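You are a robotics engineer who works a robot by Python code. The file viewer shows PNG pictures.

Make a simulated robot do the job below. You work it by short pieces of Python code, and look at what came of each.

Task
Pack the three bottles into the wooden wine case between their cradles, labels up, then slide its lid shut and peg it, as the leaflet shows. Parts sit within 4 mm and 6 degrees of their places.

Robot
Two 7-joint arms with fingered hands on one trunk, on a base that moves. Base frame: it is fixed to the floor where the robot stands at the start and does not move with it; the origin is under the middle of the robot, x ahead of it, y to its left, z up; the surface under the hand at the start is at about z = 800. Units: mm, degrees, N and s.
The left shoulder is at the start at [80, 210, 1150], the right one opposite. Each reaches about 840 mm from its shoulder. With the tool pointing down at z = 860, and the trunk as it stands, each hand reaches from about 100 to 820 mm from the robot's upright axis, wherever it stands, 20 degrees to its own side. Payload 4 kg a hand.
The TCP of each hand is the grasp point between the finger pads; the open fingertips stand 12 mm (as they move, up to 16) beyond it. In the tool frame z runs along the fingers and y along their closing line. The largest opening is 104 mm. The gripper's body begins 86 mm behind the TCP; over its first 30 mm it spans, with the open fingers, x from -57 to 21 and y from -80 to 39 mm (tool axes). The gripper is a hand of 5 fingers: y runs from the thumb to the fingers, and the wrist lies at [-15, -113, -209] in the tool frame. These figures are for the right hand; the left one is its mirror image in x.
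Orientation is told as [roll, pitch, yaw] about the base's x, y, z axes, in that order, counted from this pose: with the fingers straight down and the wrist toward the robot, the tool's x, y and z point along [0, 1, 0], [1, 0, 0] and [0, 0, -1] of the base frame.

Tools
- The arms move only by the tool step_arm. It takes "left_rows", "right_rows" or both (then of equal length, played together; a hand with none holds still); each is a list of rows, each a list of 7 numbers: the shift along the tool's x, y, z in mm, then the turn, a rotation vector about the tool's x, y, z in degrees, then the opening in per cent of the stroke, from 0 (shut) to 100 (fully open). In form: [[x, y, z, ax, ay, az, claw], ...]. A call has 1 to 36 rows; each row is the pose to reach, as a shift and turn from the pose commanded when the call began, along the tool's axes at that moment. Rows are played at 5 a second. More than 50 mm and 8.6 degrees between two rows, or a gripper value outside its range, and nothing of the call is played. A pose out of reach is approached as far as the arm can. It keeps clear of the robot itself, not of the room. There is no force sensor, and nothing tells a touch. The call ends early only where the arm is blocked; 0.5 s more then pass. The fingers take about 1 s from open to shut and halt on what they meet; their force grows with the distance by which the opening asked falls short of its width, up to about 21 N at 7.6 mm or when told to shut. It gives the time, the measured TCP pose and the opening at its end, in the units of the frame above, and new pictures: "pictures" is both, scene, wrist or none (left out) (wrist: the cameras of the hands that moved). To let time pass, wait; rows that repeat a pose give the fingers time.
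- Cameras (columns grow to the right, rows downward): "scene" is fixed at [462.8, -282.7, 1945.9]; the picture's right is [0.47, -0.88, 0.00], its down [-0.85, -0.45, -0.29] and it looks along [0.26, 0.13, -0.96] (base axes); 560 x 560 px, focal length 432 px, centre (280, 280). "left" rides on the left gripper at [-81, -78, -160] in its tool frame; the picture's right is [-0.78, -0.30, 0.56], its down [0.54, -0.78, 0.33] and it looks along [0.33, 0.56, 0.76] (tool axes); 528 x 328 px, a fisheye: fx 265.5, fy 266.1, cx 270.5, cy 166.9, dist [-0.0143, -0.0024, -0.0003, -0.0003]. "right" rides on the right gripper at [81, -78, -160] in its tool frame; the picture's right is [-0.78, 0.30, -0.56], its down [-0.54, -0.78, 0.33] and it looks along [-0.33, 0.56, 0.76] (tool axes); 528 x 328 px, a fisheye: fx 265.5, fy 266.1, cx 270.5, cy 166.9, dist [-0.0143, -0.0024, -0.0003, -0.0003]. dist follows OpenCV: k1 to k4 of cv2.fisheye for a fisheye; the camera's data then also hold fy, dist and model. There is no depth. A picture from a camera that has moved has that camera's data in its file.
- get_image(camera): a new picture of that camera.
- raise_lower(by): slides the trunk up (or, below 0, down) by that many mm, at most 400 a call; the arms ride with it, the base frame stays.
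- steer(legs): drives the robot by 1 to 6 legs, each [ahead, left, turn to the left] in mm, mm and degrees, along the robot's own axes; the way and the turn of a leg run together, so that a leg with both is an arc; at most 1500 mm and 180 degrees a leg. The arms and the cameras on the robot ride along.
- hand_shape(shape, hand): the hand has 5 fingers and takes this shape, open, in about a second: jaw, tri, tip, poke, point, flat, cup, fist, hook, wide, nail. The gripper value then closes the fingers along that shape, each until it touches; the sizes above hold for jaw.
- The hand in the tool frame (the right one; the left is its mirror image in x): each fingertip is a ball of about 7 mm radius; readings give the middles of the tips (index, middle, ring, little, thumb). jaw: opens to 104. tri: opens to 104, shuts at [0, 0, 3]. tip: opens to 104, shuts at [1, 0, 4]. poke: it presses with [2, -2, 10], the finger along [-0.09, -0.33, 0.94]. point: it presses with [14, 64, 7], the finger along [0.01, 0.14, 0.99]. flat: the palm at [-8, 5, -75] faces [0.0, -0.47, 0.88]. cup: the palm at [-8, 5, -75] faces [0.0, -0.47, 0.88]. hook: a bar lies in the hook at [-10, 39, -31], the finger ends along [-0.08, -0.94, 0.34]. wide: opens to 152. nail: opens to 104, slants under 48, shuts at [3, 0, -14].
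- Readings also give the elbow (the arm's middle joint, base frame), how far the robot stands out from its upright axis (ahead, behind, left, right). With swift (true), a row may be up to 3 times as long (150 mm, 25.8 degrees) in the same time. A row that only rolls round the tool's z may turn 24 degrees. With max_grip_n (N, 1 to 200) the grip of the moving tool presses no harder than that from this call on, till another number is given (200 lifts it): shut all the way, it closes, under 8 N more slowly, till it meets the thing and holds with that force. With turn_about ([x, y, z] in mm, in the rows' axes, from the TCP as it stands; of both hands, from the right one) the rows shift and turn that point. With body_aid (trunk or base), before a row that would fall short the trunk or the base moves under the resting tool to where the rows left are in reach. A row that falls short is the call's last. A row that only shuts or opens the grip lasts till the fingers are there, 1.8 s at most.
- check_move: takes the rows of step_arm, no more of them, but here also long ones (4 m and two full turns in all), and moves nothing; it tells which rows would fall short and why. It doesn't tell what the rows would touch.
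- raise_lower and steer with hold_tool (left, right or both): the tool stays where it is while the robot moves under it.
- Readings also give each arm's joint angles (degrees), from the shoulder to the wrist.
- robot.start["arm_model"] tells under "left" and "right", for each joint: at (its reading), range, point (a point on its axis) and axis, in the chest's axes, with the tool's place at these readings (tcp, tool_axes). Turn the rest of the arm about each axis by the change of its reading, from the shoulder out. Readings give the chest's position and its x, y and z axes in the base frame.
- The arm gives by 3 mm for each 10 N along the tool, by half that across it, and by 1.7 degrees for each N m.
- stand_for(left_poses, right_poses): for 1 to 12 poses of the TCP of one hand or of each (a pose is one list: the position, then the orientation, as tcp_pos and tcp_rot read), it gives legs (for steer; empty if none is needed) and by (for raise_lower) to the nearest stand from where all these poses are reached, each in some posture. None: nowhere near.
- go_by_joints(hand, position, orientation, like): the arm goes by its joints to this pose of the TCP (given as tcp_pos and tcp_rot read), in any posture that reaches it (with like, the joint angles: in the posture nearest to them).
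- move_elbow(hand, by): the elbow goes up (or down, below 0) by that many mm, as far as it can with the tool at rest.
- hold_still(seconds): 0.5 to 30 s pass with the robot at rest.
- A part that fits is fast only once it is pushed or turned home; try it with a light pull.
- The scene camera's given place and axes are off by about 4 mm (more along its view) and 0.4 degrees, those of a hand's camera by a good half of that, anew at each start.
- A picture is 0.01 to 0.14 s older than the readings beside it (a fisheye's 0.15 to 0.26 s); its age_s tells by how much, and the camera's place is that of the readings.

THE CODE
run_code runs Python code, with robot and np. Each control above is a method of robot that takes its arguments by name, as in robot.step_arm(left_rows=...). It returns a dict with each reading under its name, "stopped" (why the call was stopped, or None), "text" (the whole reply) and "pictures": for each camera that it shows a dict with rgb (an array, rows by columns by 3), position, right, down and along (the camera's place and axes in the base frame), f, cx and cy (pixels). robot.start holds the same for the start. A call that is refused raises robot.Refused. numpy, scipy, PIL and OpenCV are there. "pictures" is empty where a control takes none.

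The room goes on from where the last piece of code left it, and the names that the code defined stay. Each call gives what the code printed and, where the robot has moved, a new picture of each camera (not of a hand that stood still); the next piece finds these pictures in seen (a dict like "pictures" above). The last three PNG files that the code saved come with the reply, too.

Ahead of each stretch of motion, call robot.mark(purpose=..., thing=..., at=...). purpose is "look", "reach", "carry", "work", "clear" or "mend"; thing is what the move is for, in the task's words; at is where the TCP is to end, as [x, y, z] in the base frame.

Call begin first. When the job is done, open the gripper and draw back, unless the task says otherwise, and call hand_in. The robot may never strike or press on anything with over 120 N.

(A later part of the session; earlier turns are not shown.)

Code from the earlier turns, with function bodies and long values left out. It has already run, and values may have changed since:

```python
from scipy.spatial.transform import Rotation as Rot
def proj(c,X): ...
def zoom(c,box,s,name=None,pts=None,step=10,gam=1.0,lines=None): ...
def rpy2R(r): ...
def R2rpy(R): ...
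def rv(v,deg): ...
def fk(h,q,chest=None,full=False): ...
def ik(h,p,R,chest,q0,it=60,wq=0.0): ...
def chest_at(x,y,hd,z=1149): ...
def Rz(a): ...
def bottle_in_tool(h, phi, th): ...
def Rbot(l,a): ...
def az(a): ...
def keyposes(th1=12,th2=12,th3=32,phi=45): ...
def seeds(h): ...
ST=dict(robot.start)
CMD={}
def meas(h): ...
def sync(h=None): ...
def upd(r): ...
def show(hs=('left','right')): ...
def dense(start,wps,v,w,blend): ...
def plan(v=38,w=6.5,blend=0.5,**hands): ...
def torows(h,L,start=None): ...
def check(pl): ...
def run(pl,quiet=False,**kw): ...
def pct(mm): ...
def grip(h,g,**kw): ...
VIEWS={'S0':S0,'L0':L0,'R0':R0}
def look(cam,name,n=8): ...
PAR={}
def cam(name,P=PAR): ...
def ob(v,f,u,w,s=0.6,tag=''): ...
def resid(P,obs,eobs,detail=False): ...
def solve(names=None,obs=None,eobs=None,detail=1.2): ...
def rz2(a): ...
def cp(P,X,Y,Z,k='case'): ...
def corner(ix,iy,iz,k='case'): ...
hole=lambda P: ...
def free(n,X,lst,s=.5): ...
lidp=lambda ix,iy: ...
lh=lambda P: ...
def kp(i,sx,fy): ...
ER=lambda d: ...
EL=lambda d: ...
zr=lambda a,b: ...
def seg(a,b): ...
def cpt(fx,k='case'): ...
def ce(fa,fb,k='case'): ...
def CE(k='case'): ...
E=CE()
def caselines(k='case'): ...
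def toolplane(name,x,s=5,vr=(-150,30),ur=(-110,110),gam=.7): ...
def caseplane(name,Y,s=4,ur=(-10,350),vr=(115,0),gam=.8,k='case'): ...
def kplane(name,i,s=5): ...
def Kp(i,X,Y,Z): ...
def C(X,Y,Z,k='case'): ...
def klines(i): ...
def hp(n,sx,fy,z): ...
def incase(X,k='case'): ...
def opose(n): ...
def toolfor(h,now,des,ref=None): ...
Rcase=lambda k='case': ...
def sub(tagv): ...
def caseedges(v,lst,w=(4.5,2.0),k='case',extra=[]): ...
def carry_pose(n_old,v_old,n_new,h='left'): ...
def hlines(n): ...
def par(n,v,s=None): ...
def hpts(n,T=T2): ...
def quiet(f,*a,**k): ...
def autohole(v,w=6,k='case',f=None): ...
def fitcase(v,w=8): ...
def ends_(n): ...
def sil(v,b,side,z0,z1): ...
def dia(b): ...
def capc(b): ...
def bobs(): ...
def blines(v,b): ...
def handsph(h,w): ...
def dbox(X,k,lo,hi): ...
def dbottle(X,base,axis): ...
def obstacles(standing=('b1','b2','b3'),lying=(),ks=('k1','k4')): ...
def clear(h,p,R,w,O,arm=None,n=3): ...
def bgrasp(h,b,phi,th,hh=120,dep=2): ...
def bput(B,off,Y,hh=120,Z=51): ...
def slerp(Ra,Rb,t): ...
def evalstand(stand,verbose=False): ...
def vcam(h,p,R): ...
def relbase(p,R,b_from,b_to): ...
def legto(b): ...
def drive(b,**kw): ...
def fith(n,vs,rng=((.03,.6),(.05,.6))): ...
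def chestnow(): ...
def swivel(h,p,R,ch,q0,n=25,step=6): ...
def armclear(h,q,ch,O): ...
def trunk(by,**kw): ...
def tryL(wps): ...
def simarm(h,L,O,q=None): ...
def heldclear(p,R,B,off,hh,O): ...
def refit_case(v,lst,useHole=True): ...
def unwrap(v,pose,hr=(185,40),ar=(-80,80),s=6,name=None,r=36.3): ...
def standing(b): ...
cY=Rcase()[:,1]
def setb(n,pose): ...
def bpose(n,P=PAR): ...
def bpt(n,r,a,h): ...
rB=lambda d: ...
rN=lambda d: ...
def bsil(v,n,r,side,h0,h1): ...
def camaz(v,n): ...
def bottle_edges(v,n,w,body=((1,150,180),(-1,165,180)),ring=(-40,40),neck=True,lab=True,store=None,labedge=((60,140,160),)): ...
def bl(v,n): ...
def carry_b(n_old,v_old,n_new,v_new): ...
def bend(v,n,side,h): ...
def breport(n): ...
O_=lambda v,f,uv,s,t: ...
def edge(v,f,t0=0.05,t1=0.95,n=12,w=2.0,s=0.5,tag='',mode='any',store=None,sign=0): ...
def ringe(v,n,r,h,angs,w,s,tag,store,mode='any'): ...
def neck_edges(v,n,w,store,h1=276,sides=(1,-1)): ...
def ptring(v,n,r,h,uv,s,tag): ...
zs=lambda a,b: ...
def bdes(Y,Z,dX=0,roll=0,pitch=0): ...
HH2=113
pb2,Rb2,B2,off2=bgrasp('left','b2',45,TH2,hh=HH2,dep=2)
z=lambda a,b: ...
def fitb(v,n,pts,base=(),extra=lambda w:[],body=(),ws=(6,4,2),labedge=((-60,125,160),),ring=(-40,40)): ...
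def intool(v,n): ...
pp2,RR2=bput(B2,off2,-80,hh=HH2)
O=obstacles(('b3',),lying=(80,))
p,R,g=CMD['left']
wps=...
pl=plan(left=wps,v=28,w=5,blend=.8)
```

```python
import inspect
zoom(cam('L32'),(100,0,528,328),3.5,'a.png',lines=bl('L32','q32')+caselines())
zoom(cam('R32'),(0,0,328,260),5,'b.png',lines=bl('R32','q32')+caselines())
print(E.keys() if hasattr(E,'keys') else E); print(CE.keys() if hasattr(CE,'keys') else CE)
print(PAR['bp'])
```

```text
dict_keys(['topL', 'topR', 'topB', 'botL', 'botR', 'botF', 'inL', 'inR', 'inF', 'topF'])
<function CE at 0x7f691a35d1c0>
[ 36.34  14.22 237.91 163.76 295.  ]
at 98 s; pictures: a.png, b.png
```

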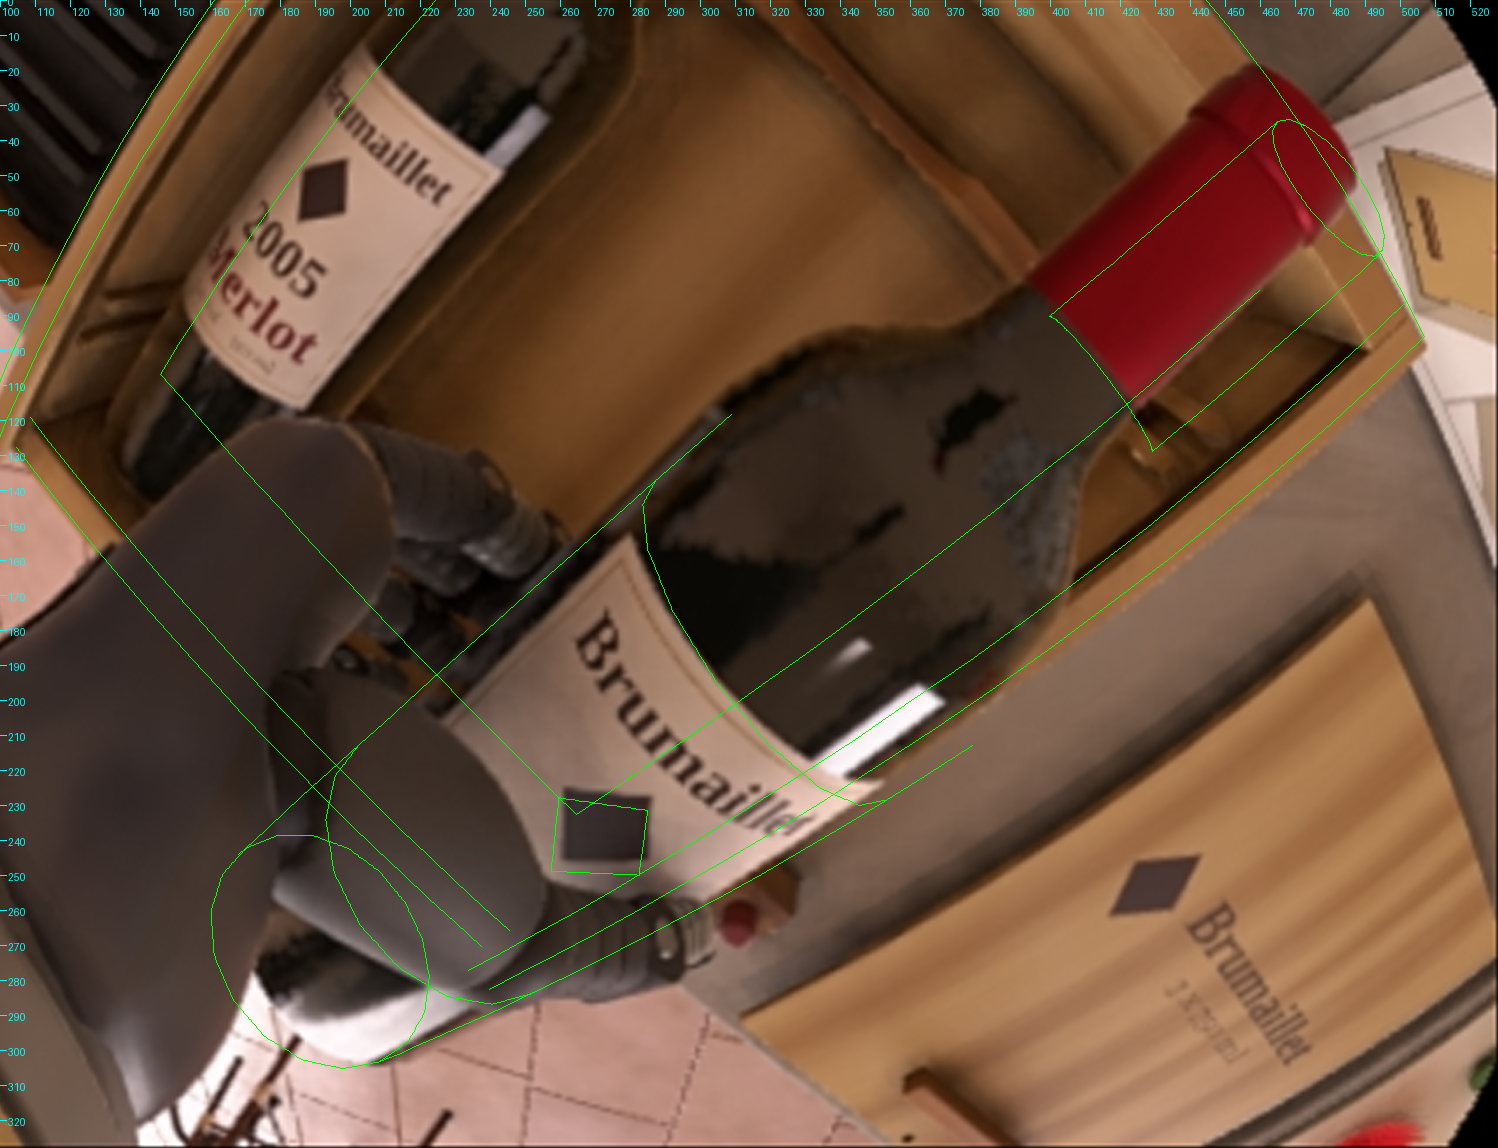

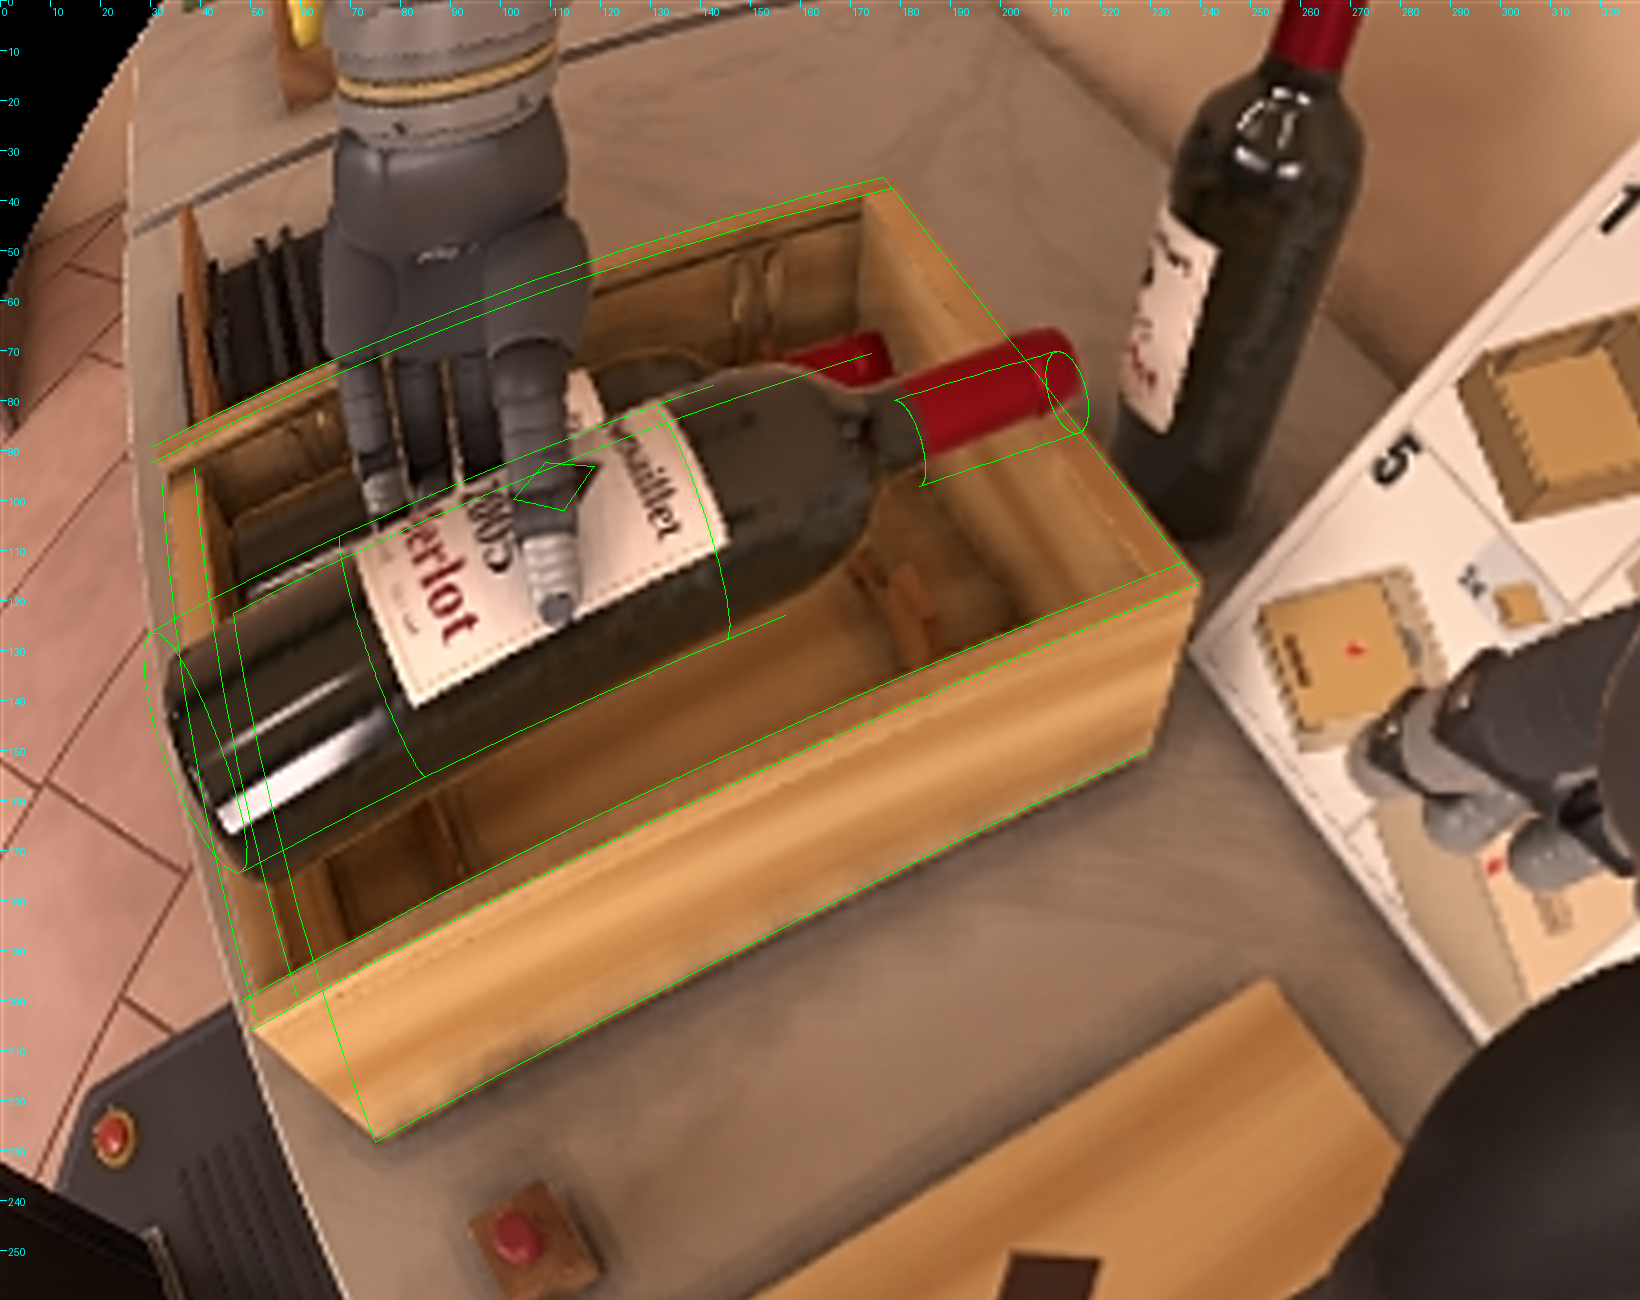

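```python
Lz=lambda a,b:(100+a/3.5,b/3.5); Rq=lambda a,b:(a/5,b/5)
ob('L32',corner(1,-1,1),*Lz(1426,346))
ob('R32',corner(1,-1,1),*Rq(1200,580)); ob('R32',corner(1,1,1),*Rq(890,177)); ob('R32',corner(0,-1,1),*Rq(252,1029)); ob('R32',corner(0,-1,0),*Rq(376,1141))
print(corner(1,-1,1)(PAR),proj(cam('R32'),corner(1,-1,1)(PAR)),proj(cam('R32'),corner(0,-1,0)(PAR)))
caseedges('L32',[('topR',.55,.95,'sat'),('topL',.05,.3,'sat')])
caseedges('R32',[('topB',.1,.45,'sat'),('botR',.05,.95,'sat'),('topL',.6,.95,'sat'),('inR',.45,.7,'lum')])
fitb('L32','q32',[('L32','lc-',Lz(633,532)),('L32','dl',Lz(565,788)),('L32','dt',Lz(651,796)),('L32','dr',Lz(648,859)),('L32','db',Lz(562,859)),('R32','lc+',Rq(732,538)),('R32','lb+',Rq(415,708))],base=[Lz(375,1063),Lz(320,1050),Lz(275,1015)],ws=(16,8,4,2))
intool('L32','q32')
zoom(cam('L32'),(100,0,528,328),3.5,'a.png',lines=bl('L32','q32'))
zoom(cam('R32'),(0,0,328,260),5,'b.png',lines=bl('R32','q32'))
```

```text
[ 894.5  -290.99  910.05] [239.76 116.62] [ 75.04 228.42]
rms 0.7490851227348515
L32 topR edge mean 0.23 sd 0.17 n 11
L32 topL edge mean 0.04 sd 0.23 n 12
rms 0.5727994083314168
L32 [ 1.05  2.16 -0.55  0.11 -0.02  0.02]
rms 0.28991136030411185
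R32 topB edge mean 0.03 sd 0.04 n 12
R32 botR edge mean 0.12 sd 0.08 n 12
R32 topL edge mean -0.11 sd 0.03 n 12
R32 inR edge mean 0.06 sd 0.09 n 12
rms 0.288992505799727
R32 [-0.51  0.25 -0.06  0.01  0.07  0.1 ]
no edge L32 neck-1
no edge L32 neck-1
no edge L32 labtop
no edge L32 labtop
no edge L32 labtop
no edge L32 neck-1
no edge L32 foil
no edge L32 foil
no edge L32 labtop
no edge L32 labtop
no edge L32 labtop
no edge L32 labtop
rms 4.263303585262034 [0.41 0.66 0.16 0.29 0.3  1.1 ]
q32 base [ 22.32 -73.12 147.92] h120 [142.18 -76.68 152.33] top [316.99 -81.86 158.77] label roll 8.7
axis in tool [-0.99 -0.04 -0.16] pitch 9.3 label [ 0.16 -0.59 -0.79]
   tip h 119.7  r 44.1 depth -0.4
   tip h 102.7  r 43.9 depth -3.7
   tip h 86.8  r 43.9 depth -10.7
   tip h 74.2  r 47.7 depth -24.1
   tip h 118.6  r 35.6 depth -2.8
at 98 s; pictures: a.png, b.png
```

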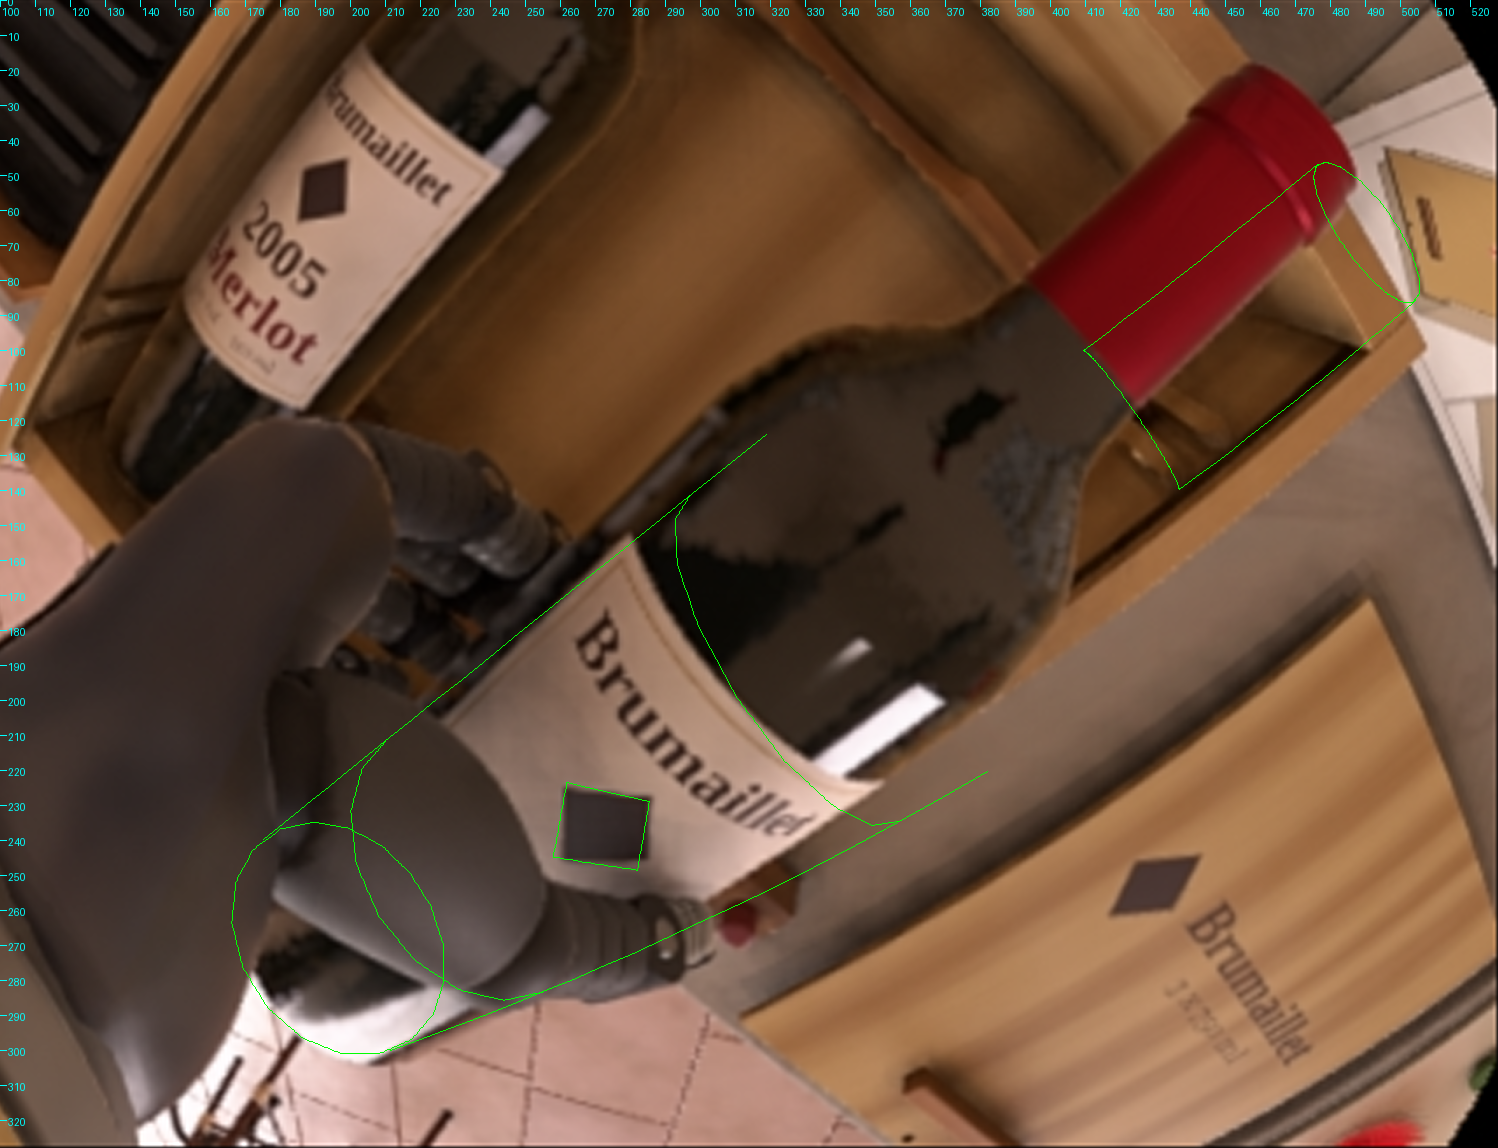

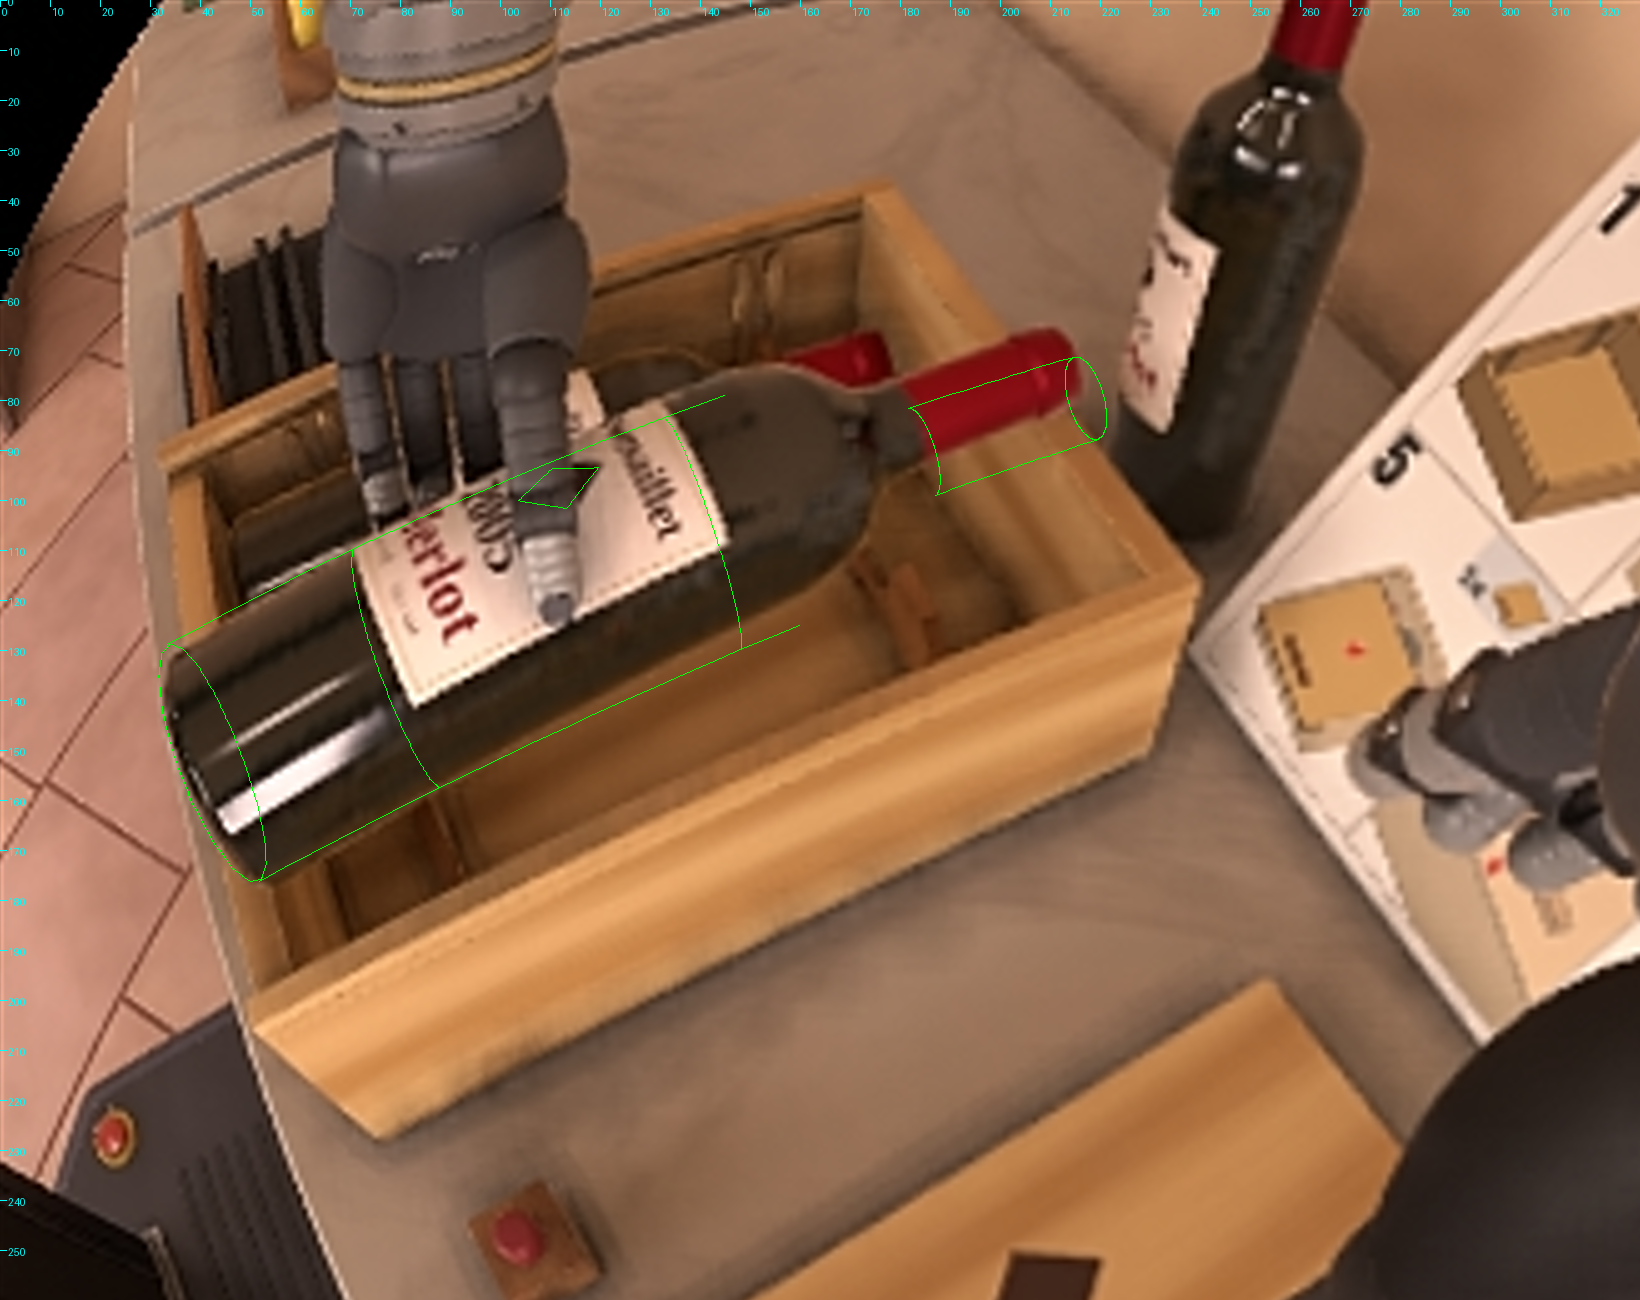

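```python
PAR['q32'][:]=0
P32=[('L32','lc-',Lz(633,532)),('L32','dl',Lz(565,788)),('L32','dt',Lz(651,796)),('L32','dr',Lz(648,859)),('L32','db',Lz(562,859)),('R32','lc+',Rq(732,538)),('R32','lb+',Rq(415,708))]
FF={'lc-':(-60,163.7),'lc+':(60,163.7),'dt':(0,139.5),'dl':(-16,127.5),'dr':(16,127.5),'db':(0,115.5),'d':(0,127.5),'lb-':(-60,64.5),'lb+':(60,64.5)}
def initb(n,pts,ax=()):
    o=[O_(vv,bpt(n,rB,*FF[k]),uv,.6,k) for vv,k,uv in pts]+[O_(vv,bpt(n,0,0,h),uv,1.5,'ax') for vv,h,uv in ax]
    solve([n],o,[],detail=1.0); breport(n)
initb('q32',P32,[('L32',238,Lz(1080,335)),('R32',238,Rq(915,418))])
fitb('L32','q32',P32,base=[Lz(375,1063),Lz(320,1050),Lz(275,1015)],ws=(5,3,2))
intool('L32','q32')
zoom(cam('L32'),(100,0,528,328),3.5,'a.png',lines=bl('L32','q32'))
zoom(cam('R32'),(0,0,328,260),5,'b.png',lines=bl('R32','q32'))
```

```text
L32 lc- [-0.02 -1.09]
L32 ax [ 1.75 -0.43]
R32 ax [-1.82 -0.32]
rms 0.6371420226641016
q32 base [ 24.12 -80.48 148.63] h120 [143.75 -71.89 152.64] top [318.2  -59.37 158.48] label roll -0.2
rms 1.0825001714482403 [0.31 0.49 0.13 0.22 0.21 0.84]
q32 base [ 21.92 -78.   150.24] h120 [141.72 -71.21 151.76] top [316.42 -61.31 153.96] label roll -1.6
axis in tool [-0.98  0.03 -0.2 ] pitch 11.8 label [ 0.12 -0.72 -0.68]
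   tip h 123.3  r 39.8 depth 3.1
   tip h 106.5  r 40.7 depth -0.9
   tip h 90.9  r 41.6 depth -8.6
   tip h 78.8  r 46.1 depth -22.5
   tip h 116.1  r 39.6 depth 0.6
at 98 s; pictures: a.png, b.png
```

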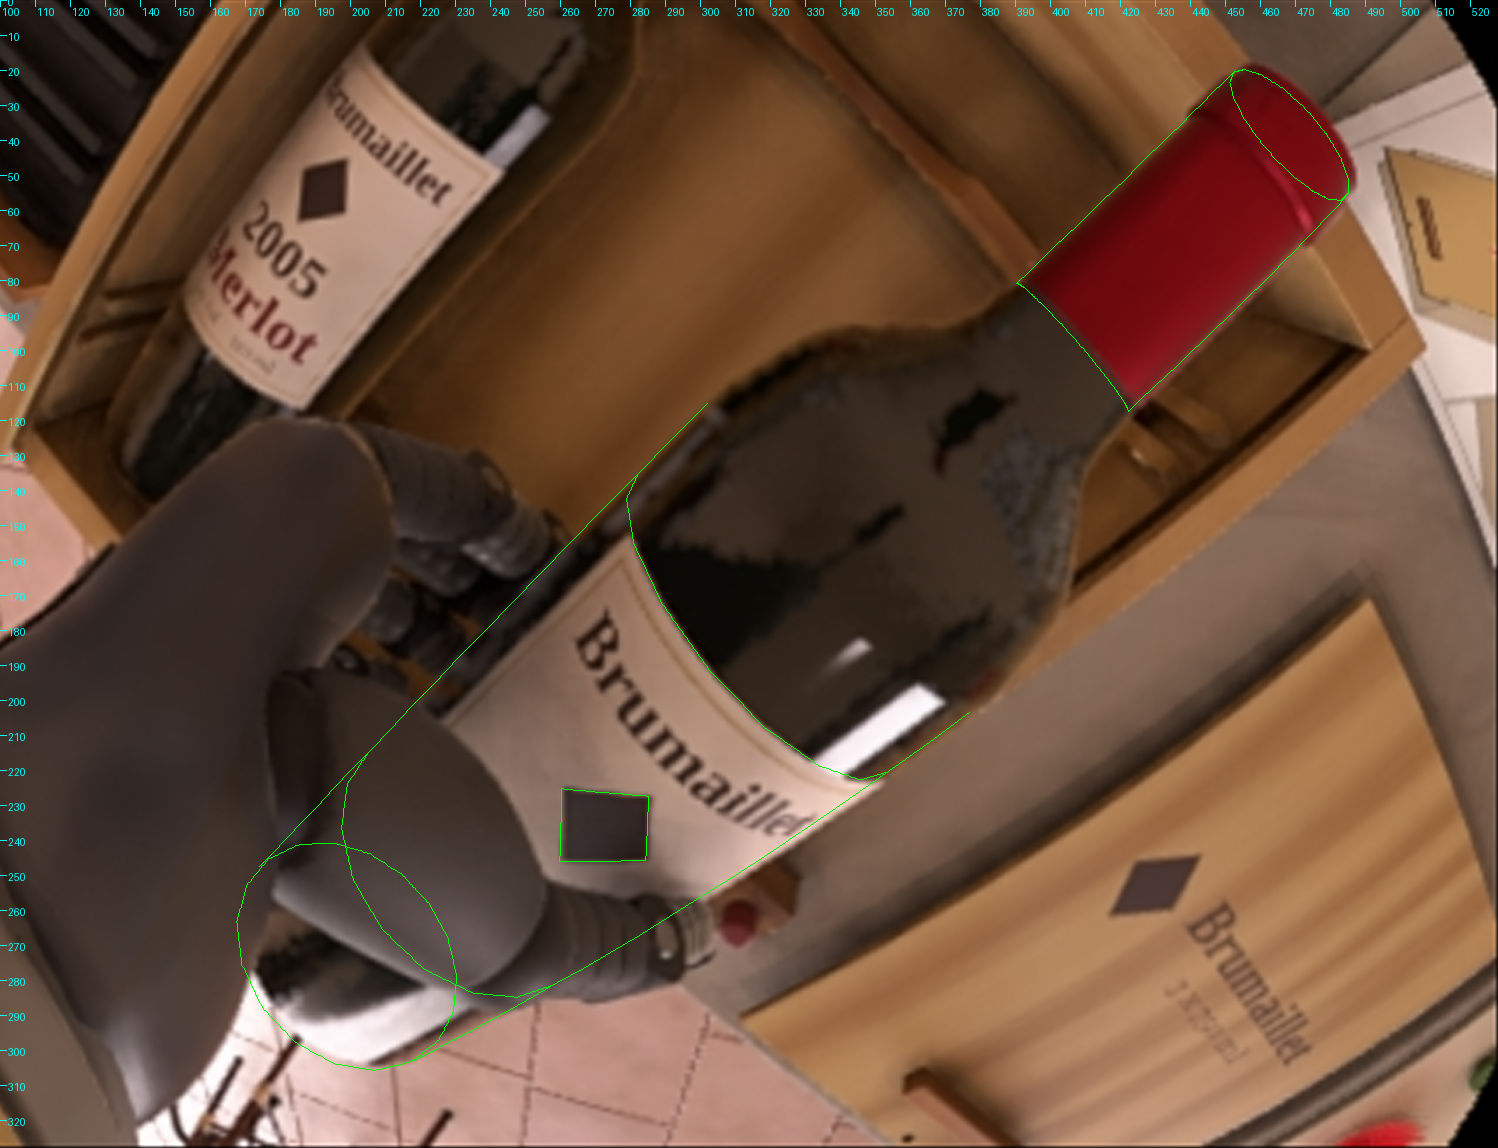

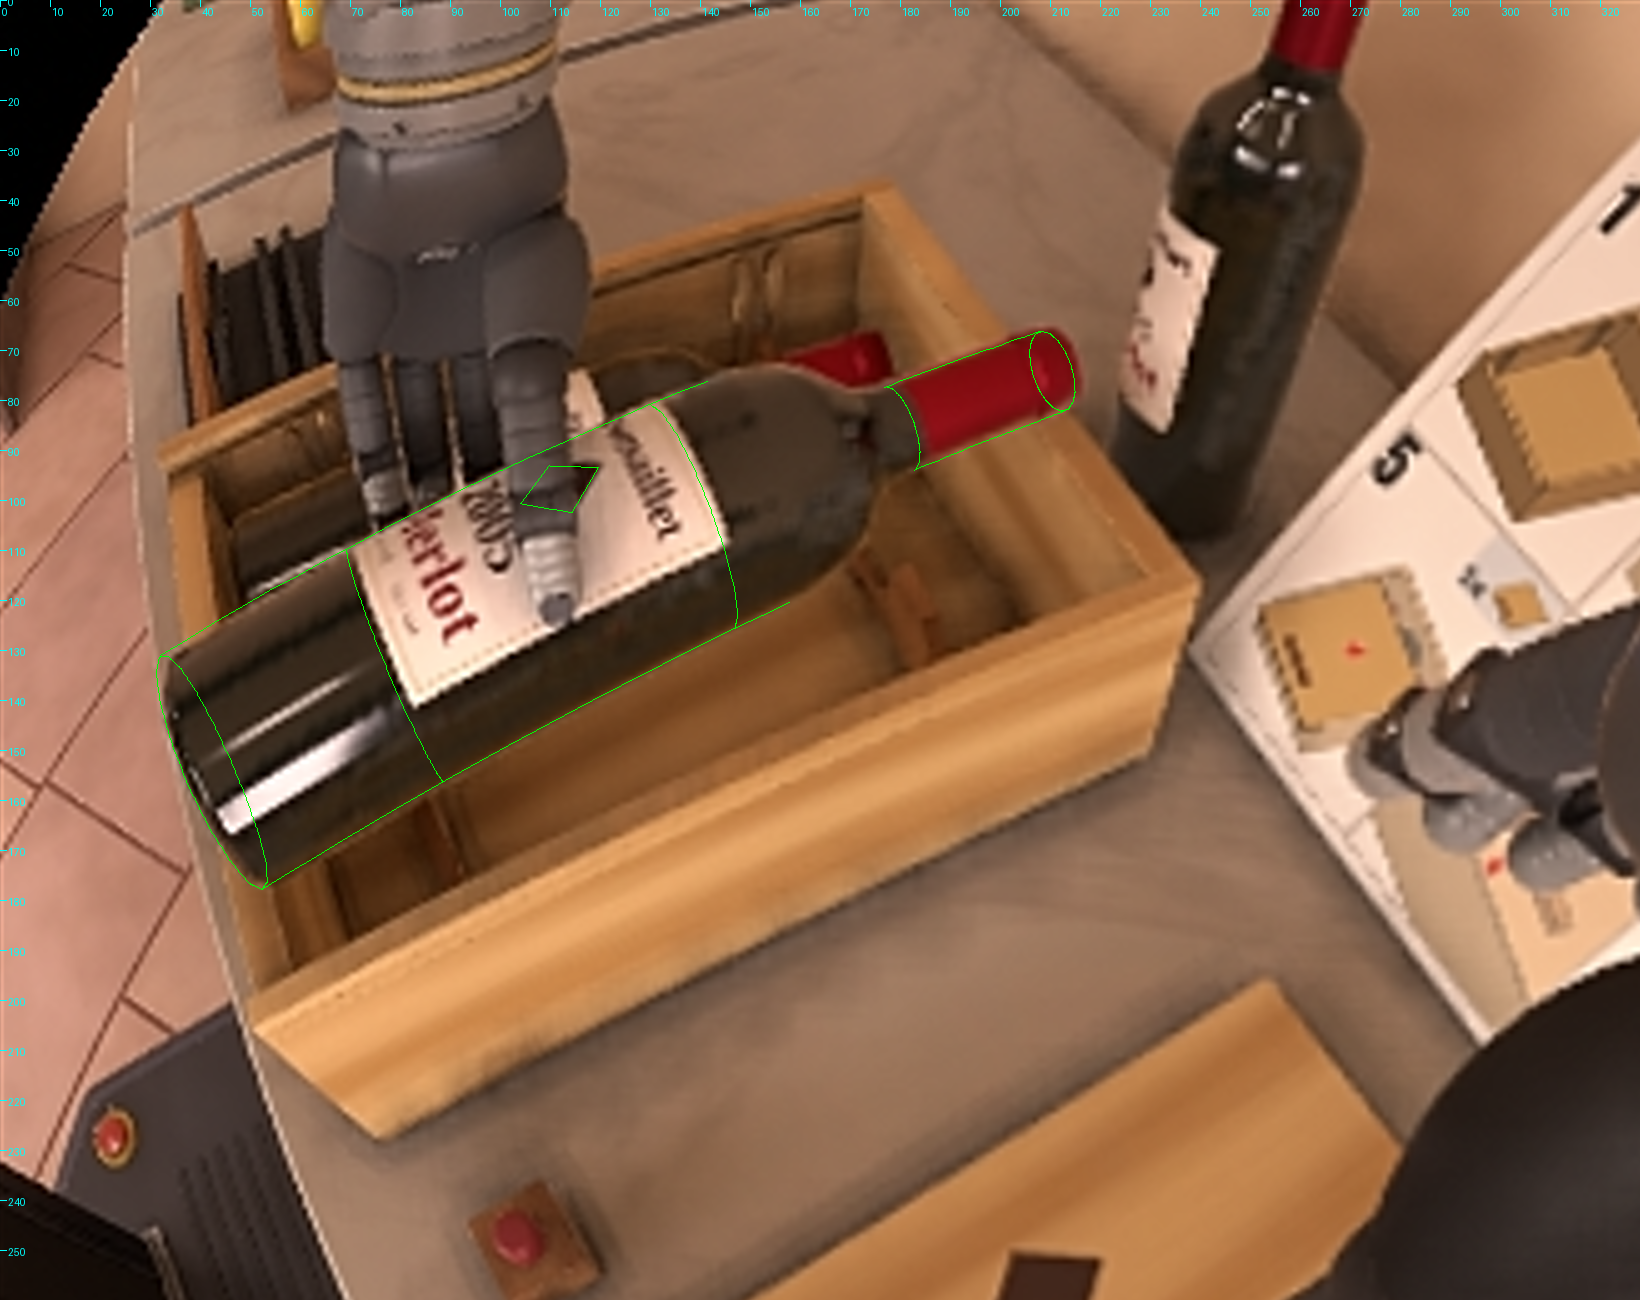

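```python
now=bpose('q32'); O=obstacles(standing=('b3',),lying=(80,))
W=[]
for Y,Z,s in((-73.5,125,22),(-74.5,78,18),(-77.5,63,9),(-79.5,54.5,6)):
    p,R=toolfor('left',now,bdes(Y,Z)); W.append((p,R,0,s)); print(Y,Z,p,R2rpy(R),clear('left',p,R,ST['left_width'],O,n=4))
pl=plan(left=W,w=3); print(len(pl['left'])); check(pl)
simarm('left',[(p,R,66) for p,R,g in pl['left']],O); show()
```

```text
-73.5 125 [ 703.38 -198.27  930.07] [ 9.92 46.55 78.14] [(44.1, 'wallR', 20), (58.9, 'crF', 10), (64.8, 'lying80', 17), (79.7, 'wallF', 15)]
-74.5 78 [ 703.22 -199.26  883.07] [ 9.92 46.55 78.14] [(13.3, 'wallR', 20), (26.2, 'crF', 15), (35.5, 'floor', 0), (40.7, 'lying80', 17)]
-77.5 63 [ 702.73 -202.22  868.07] [ 9.92 46.55 78.14] [(10.3, 'wallR', 20), (20.5, 'floor', 0), (22.1, 'crF', 15), (27.0, 'table', 0)]
-79.5 54.5 [ 702.41 -204.19  859.57] [ 9.92 46.55 78.14] [(8.3, 'wallR', 20), (12.0, 'floor', 0), (18.5, 'table', 0), (22.1, 'crF', 15)]
9
9 rows: every row is in reach
left fingertips at the last pose, as now bent (base frame): [[713.0, -183.0, 828.0], [697.0, -177.0, 830.0], [682.0, -169.0, 835.0], [673.0, -157.0, 845.0], [697.0, -234.0, 887.0]]
0 [-68.  86.  86.  66. -77. -99.  86.] e0 elb [ 433.  -97. 1171.] (225, 'b3') (66.6, 'wallR', 20)
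3 [-66.  86.  98.  63. -81. -89.  82.] e0 elb [ 445.  -95. 1174.] (197, 'lying80') (18.6, 'wallR', 20)
6 [-65.  83. 101.  60. -80. -85.  82.] e0 elb [ 449.  -93. 1158.] (166, 'lying80') (8.2, 'wallR', 20)
8 [-65.  82. 101.  60. -79. -85.  83.] e0 elb [ 449.  -92. 1154.] (161, 'lying80') (6.8, 'wallR', 20)
t 98.1 stopped None base [272.7, 7.0, -8.7] chest [275.1, 1.0, 1193.3]
left [ 702.4 -196.8  955.7] [8.8, 45.0, 80.4] w 64.4 | meas-cmd [ 0.54 -0.73 -1.09] [-0.02 -0.14 -0.18] 
   q [-67.6, 79.7, 75.6, 67.5, -66.6, -105.6, 87.4] elbow [432.5, -88.5, 1133.4]
right [ 720.1 -452.  1079.5] [18.0, 0.1, 24.9] w 101.5 | meas-cmd [ 1.2 -1.  -0.8] [0.05 0.13 0.1 ] 
   q [61.3, 77.2, -45.9, 64.2, 92.4, -100.4, -25.8] elbow [408.0, -492.2, 1112.9]
at 98 s; pictures: scene
```

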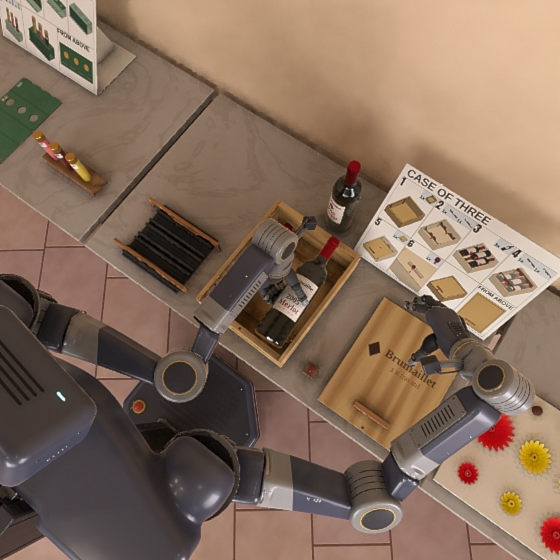

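```python
robot.mark(purpose='carry',thing='second bottle',at=[float(x) for x in W[-1][0]])
run(pl)
look('left','L33'); look('right','R33'); carry_b('q32','L32','q33','L33')
zoom(cam('L33'),(100,0,528,328),3.5,'a.png',lines=bl('L33','q33')+caselines(),gam=.8)
zoom(cam('R33'),(0,0,328,260),5,'b.png',lines=bl('R33','q33'),gam=.8)
```

```text
t 100.3 stopped None base [272.7, 7.0, -8.7] chest [275.6, 0.9, 1189.1]
left [ 702.7 -204.4  859.4] [10.0, 46.6, 78.0] w 64.9 | meas-cmd [ 0.29 -0.21 -0.17] [-0.04  0.06 -0.19] 
   q [-65.6, 71.3, 81.5, 61.0, -60.2, -95.5, 85.8] elbow [440.8, -78.0, 1089.9]
at 100 s; pictures: scene, left, a.png, b.png
```

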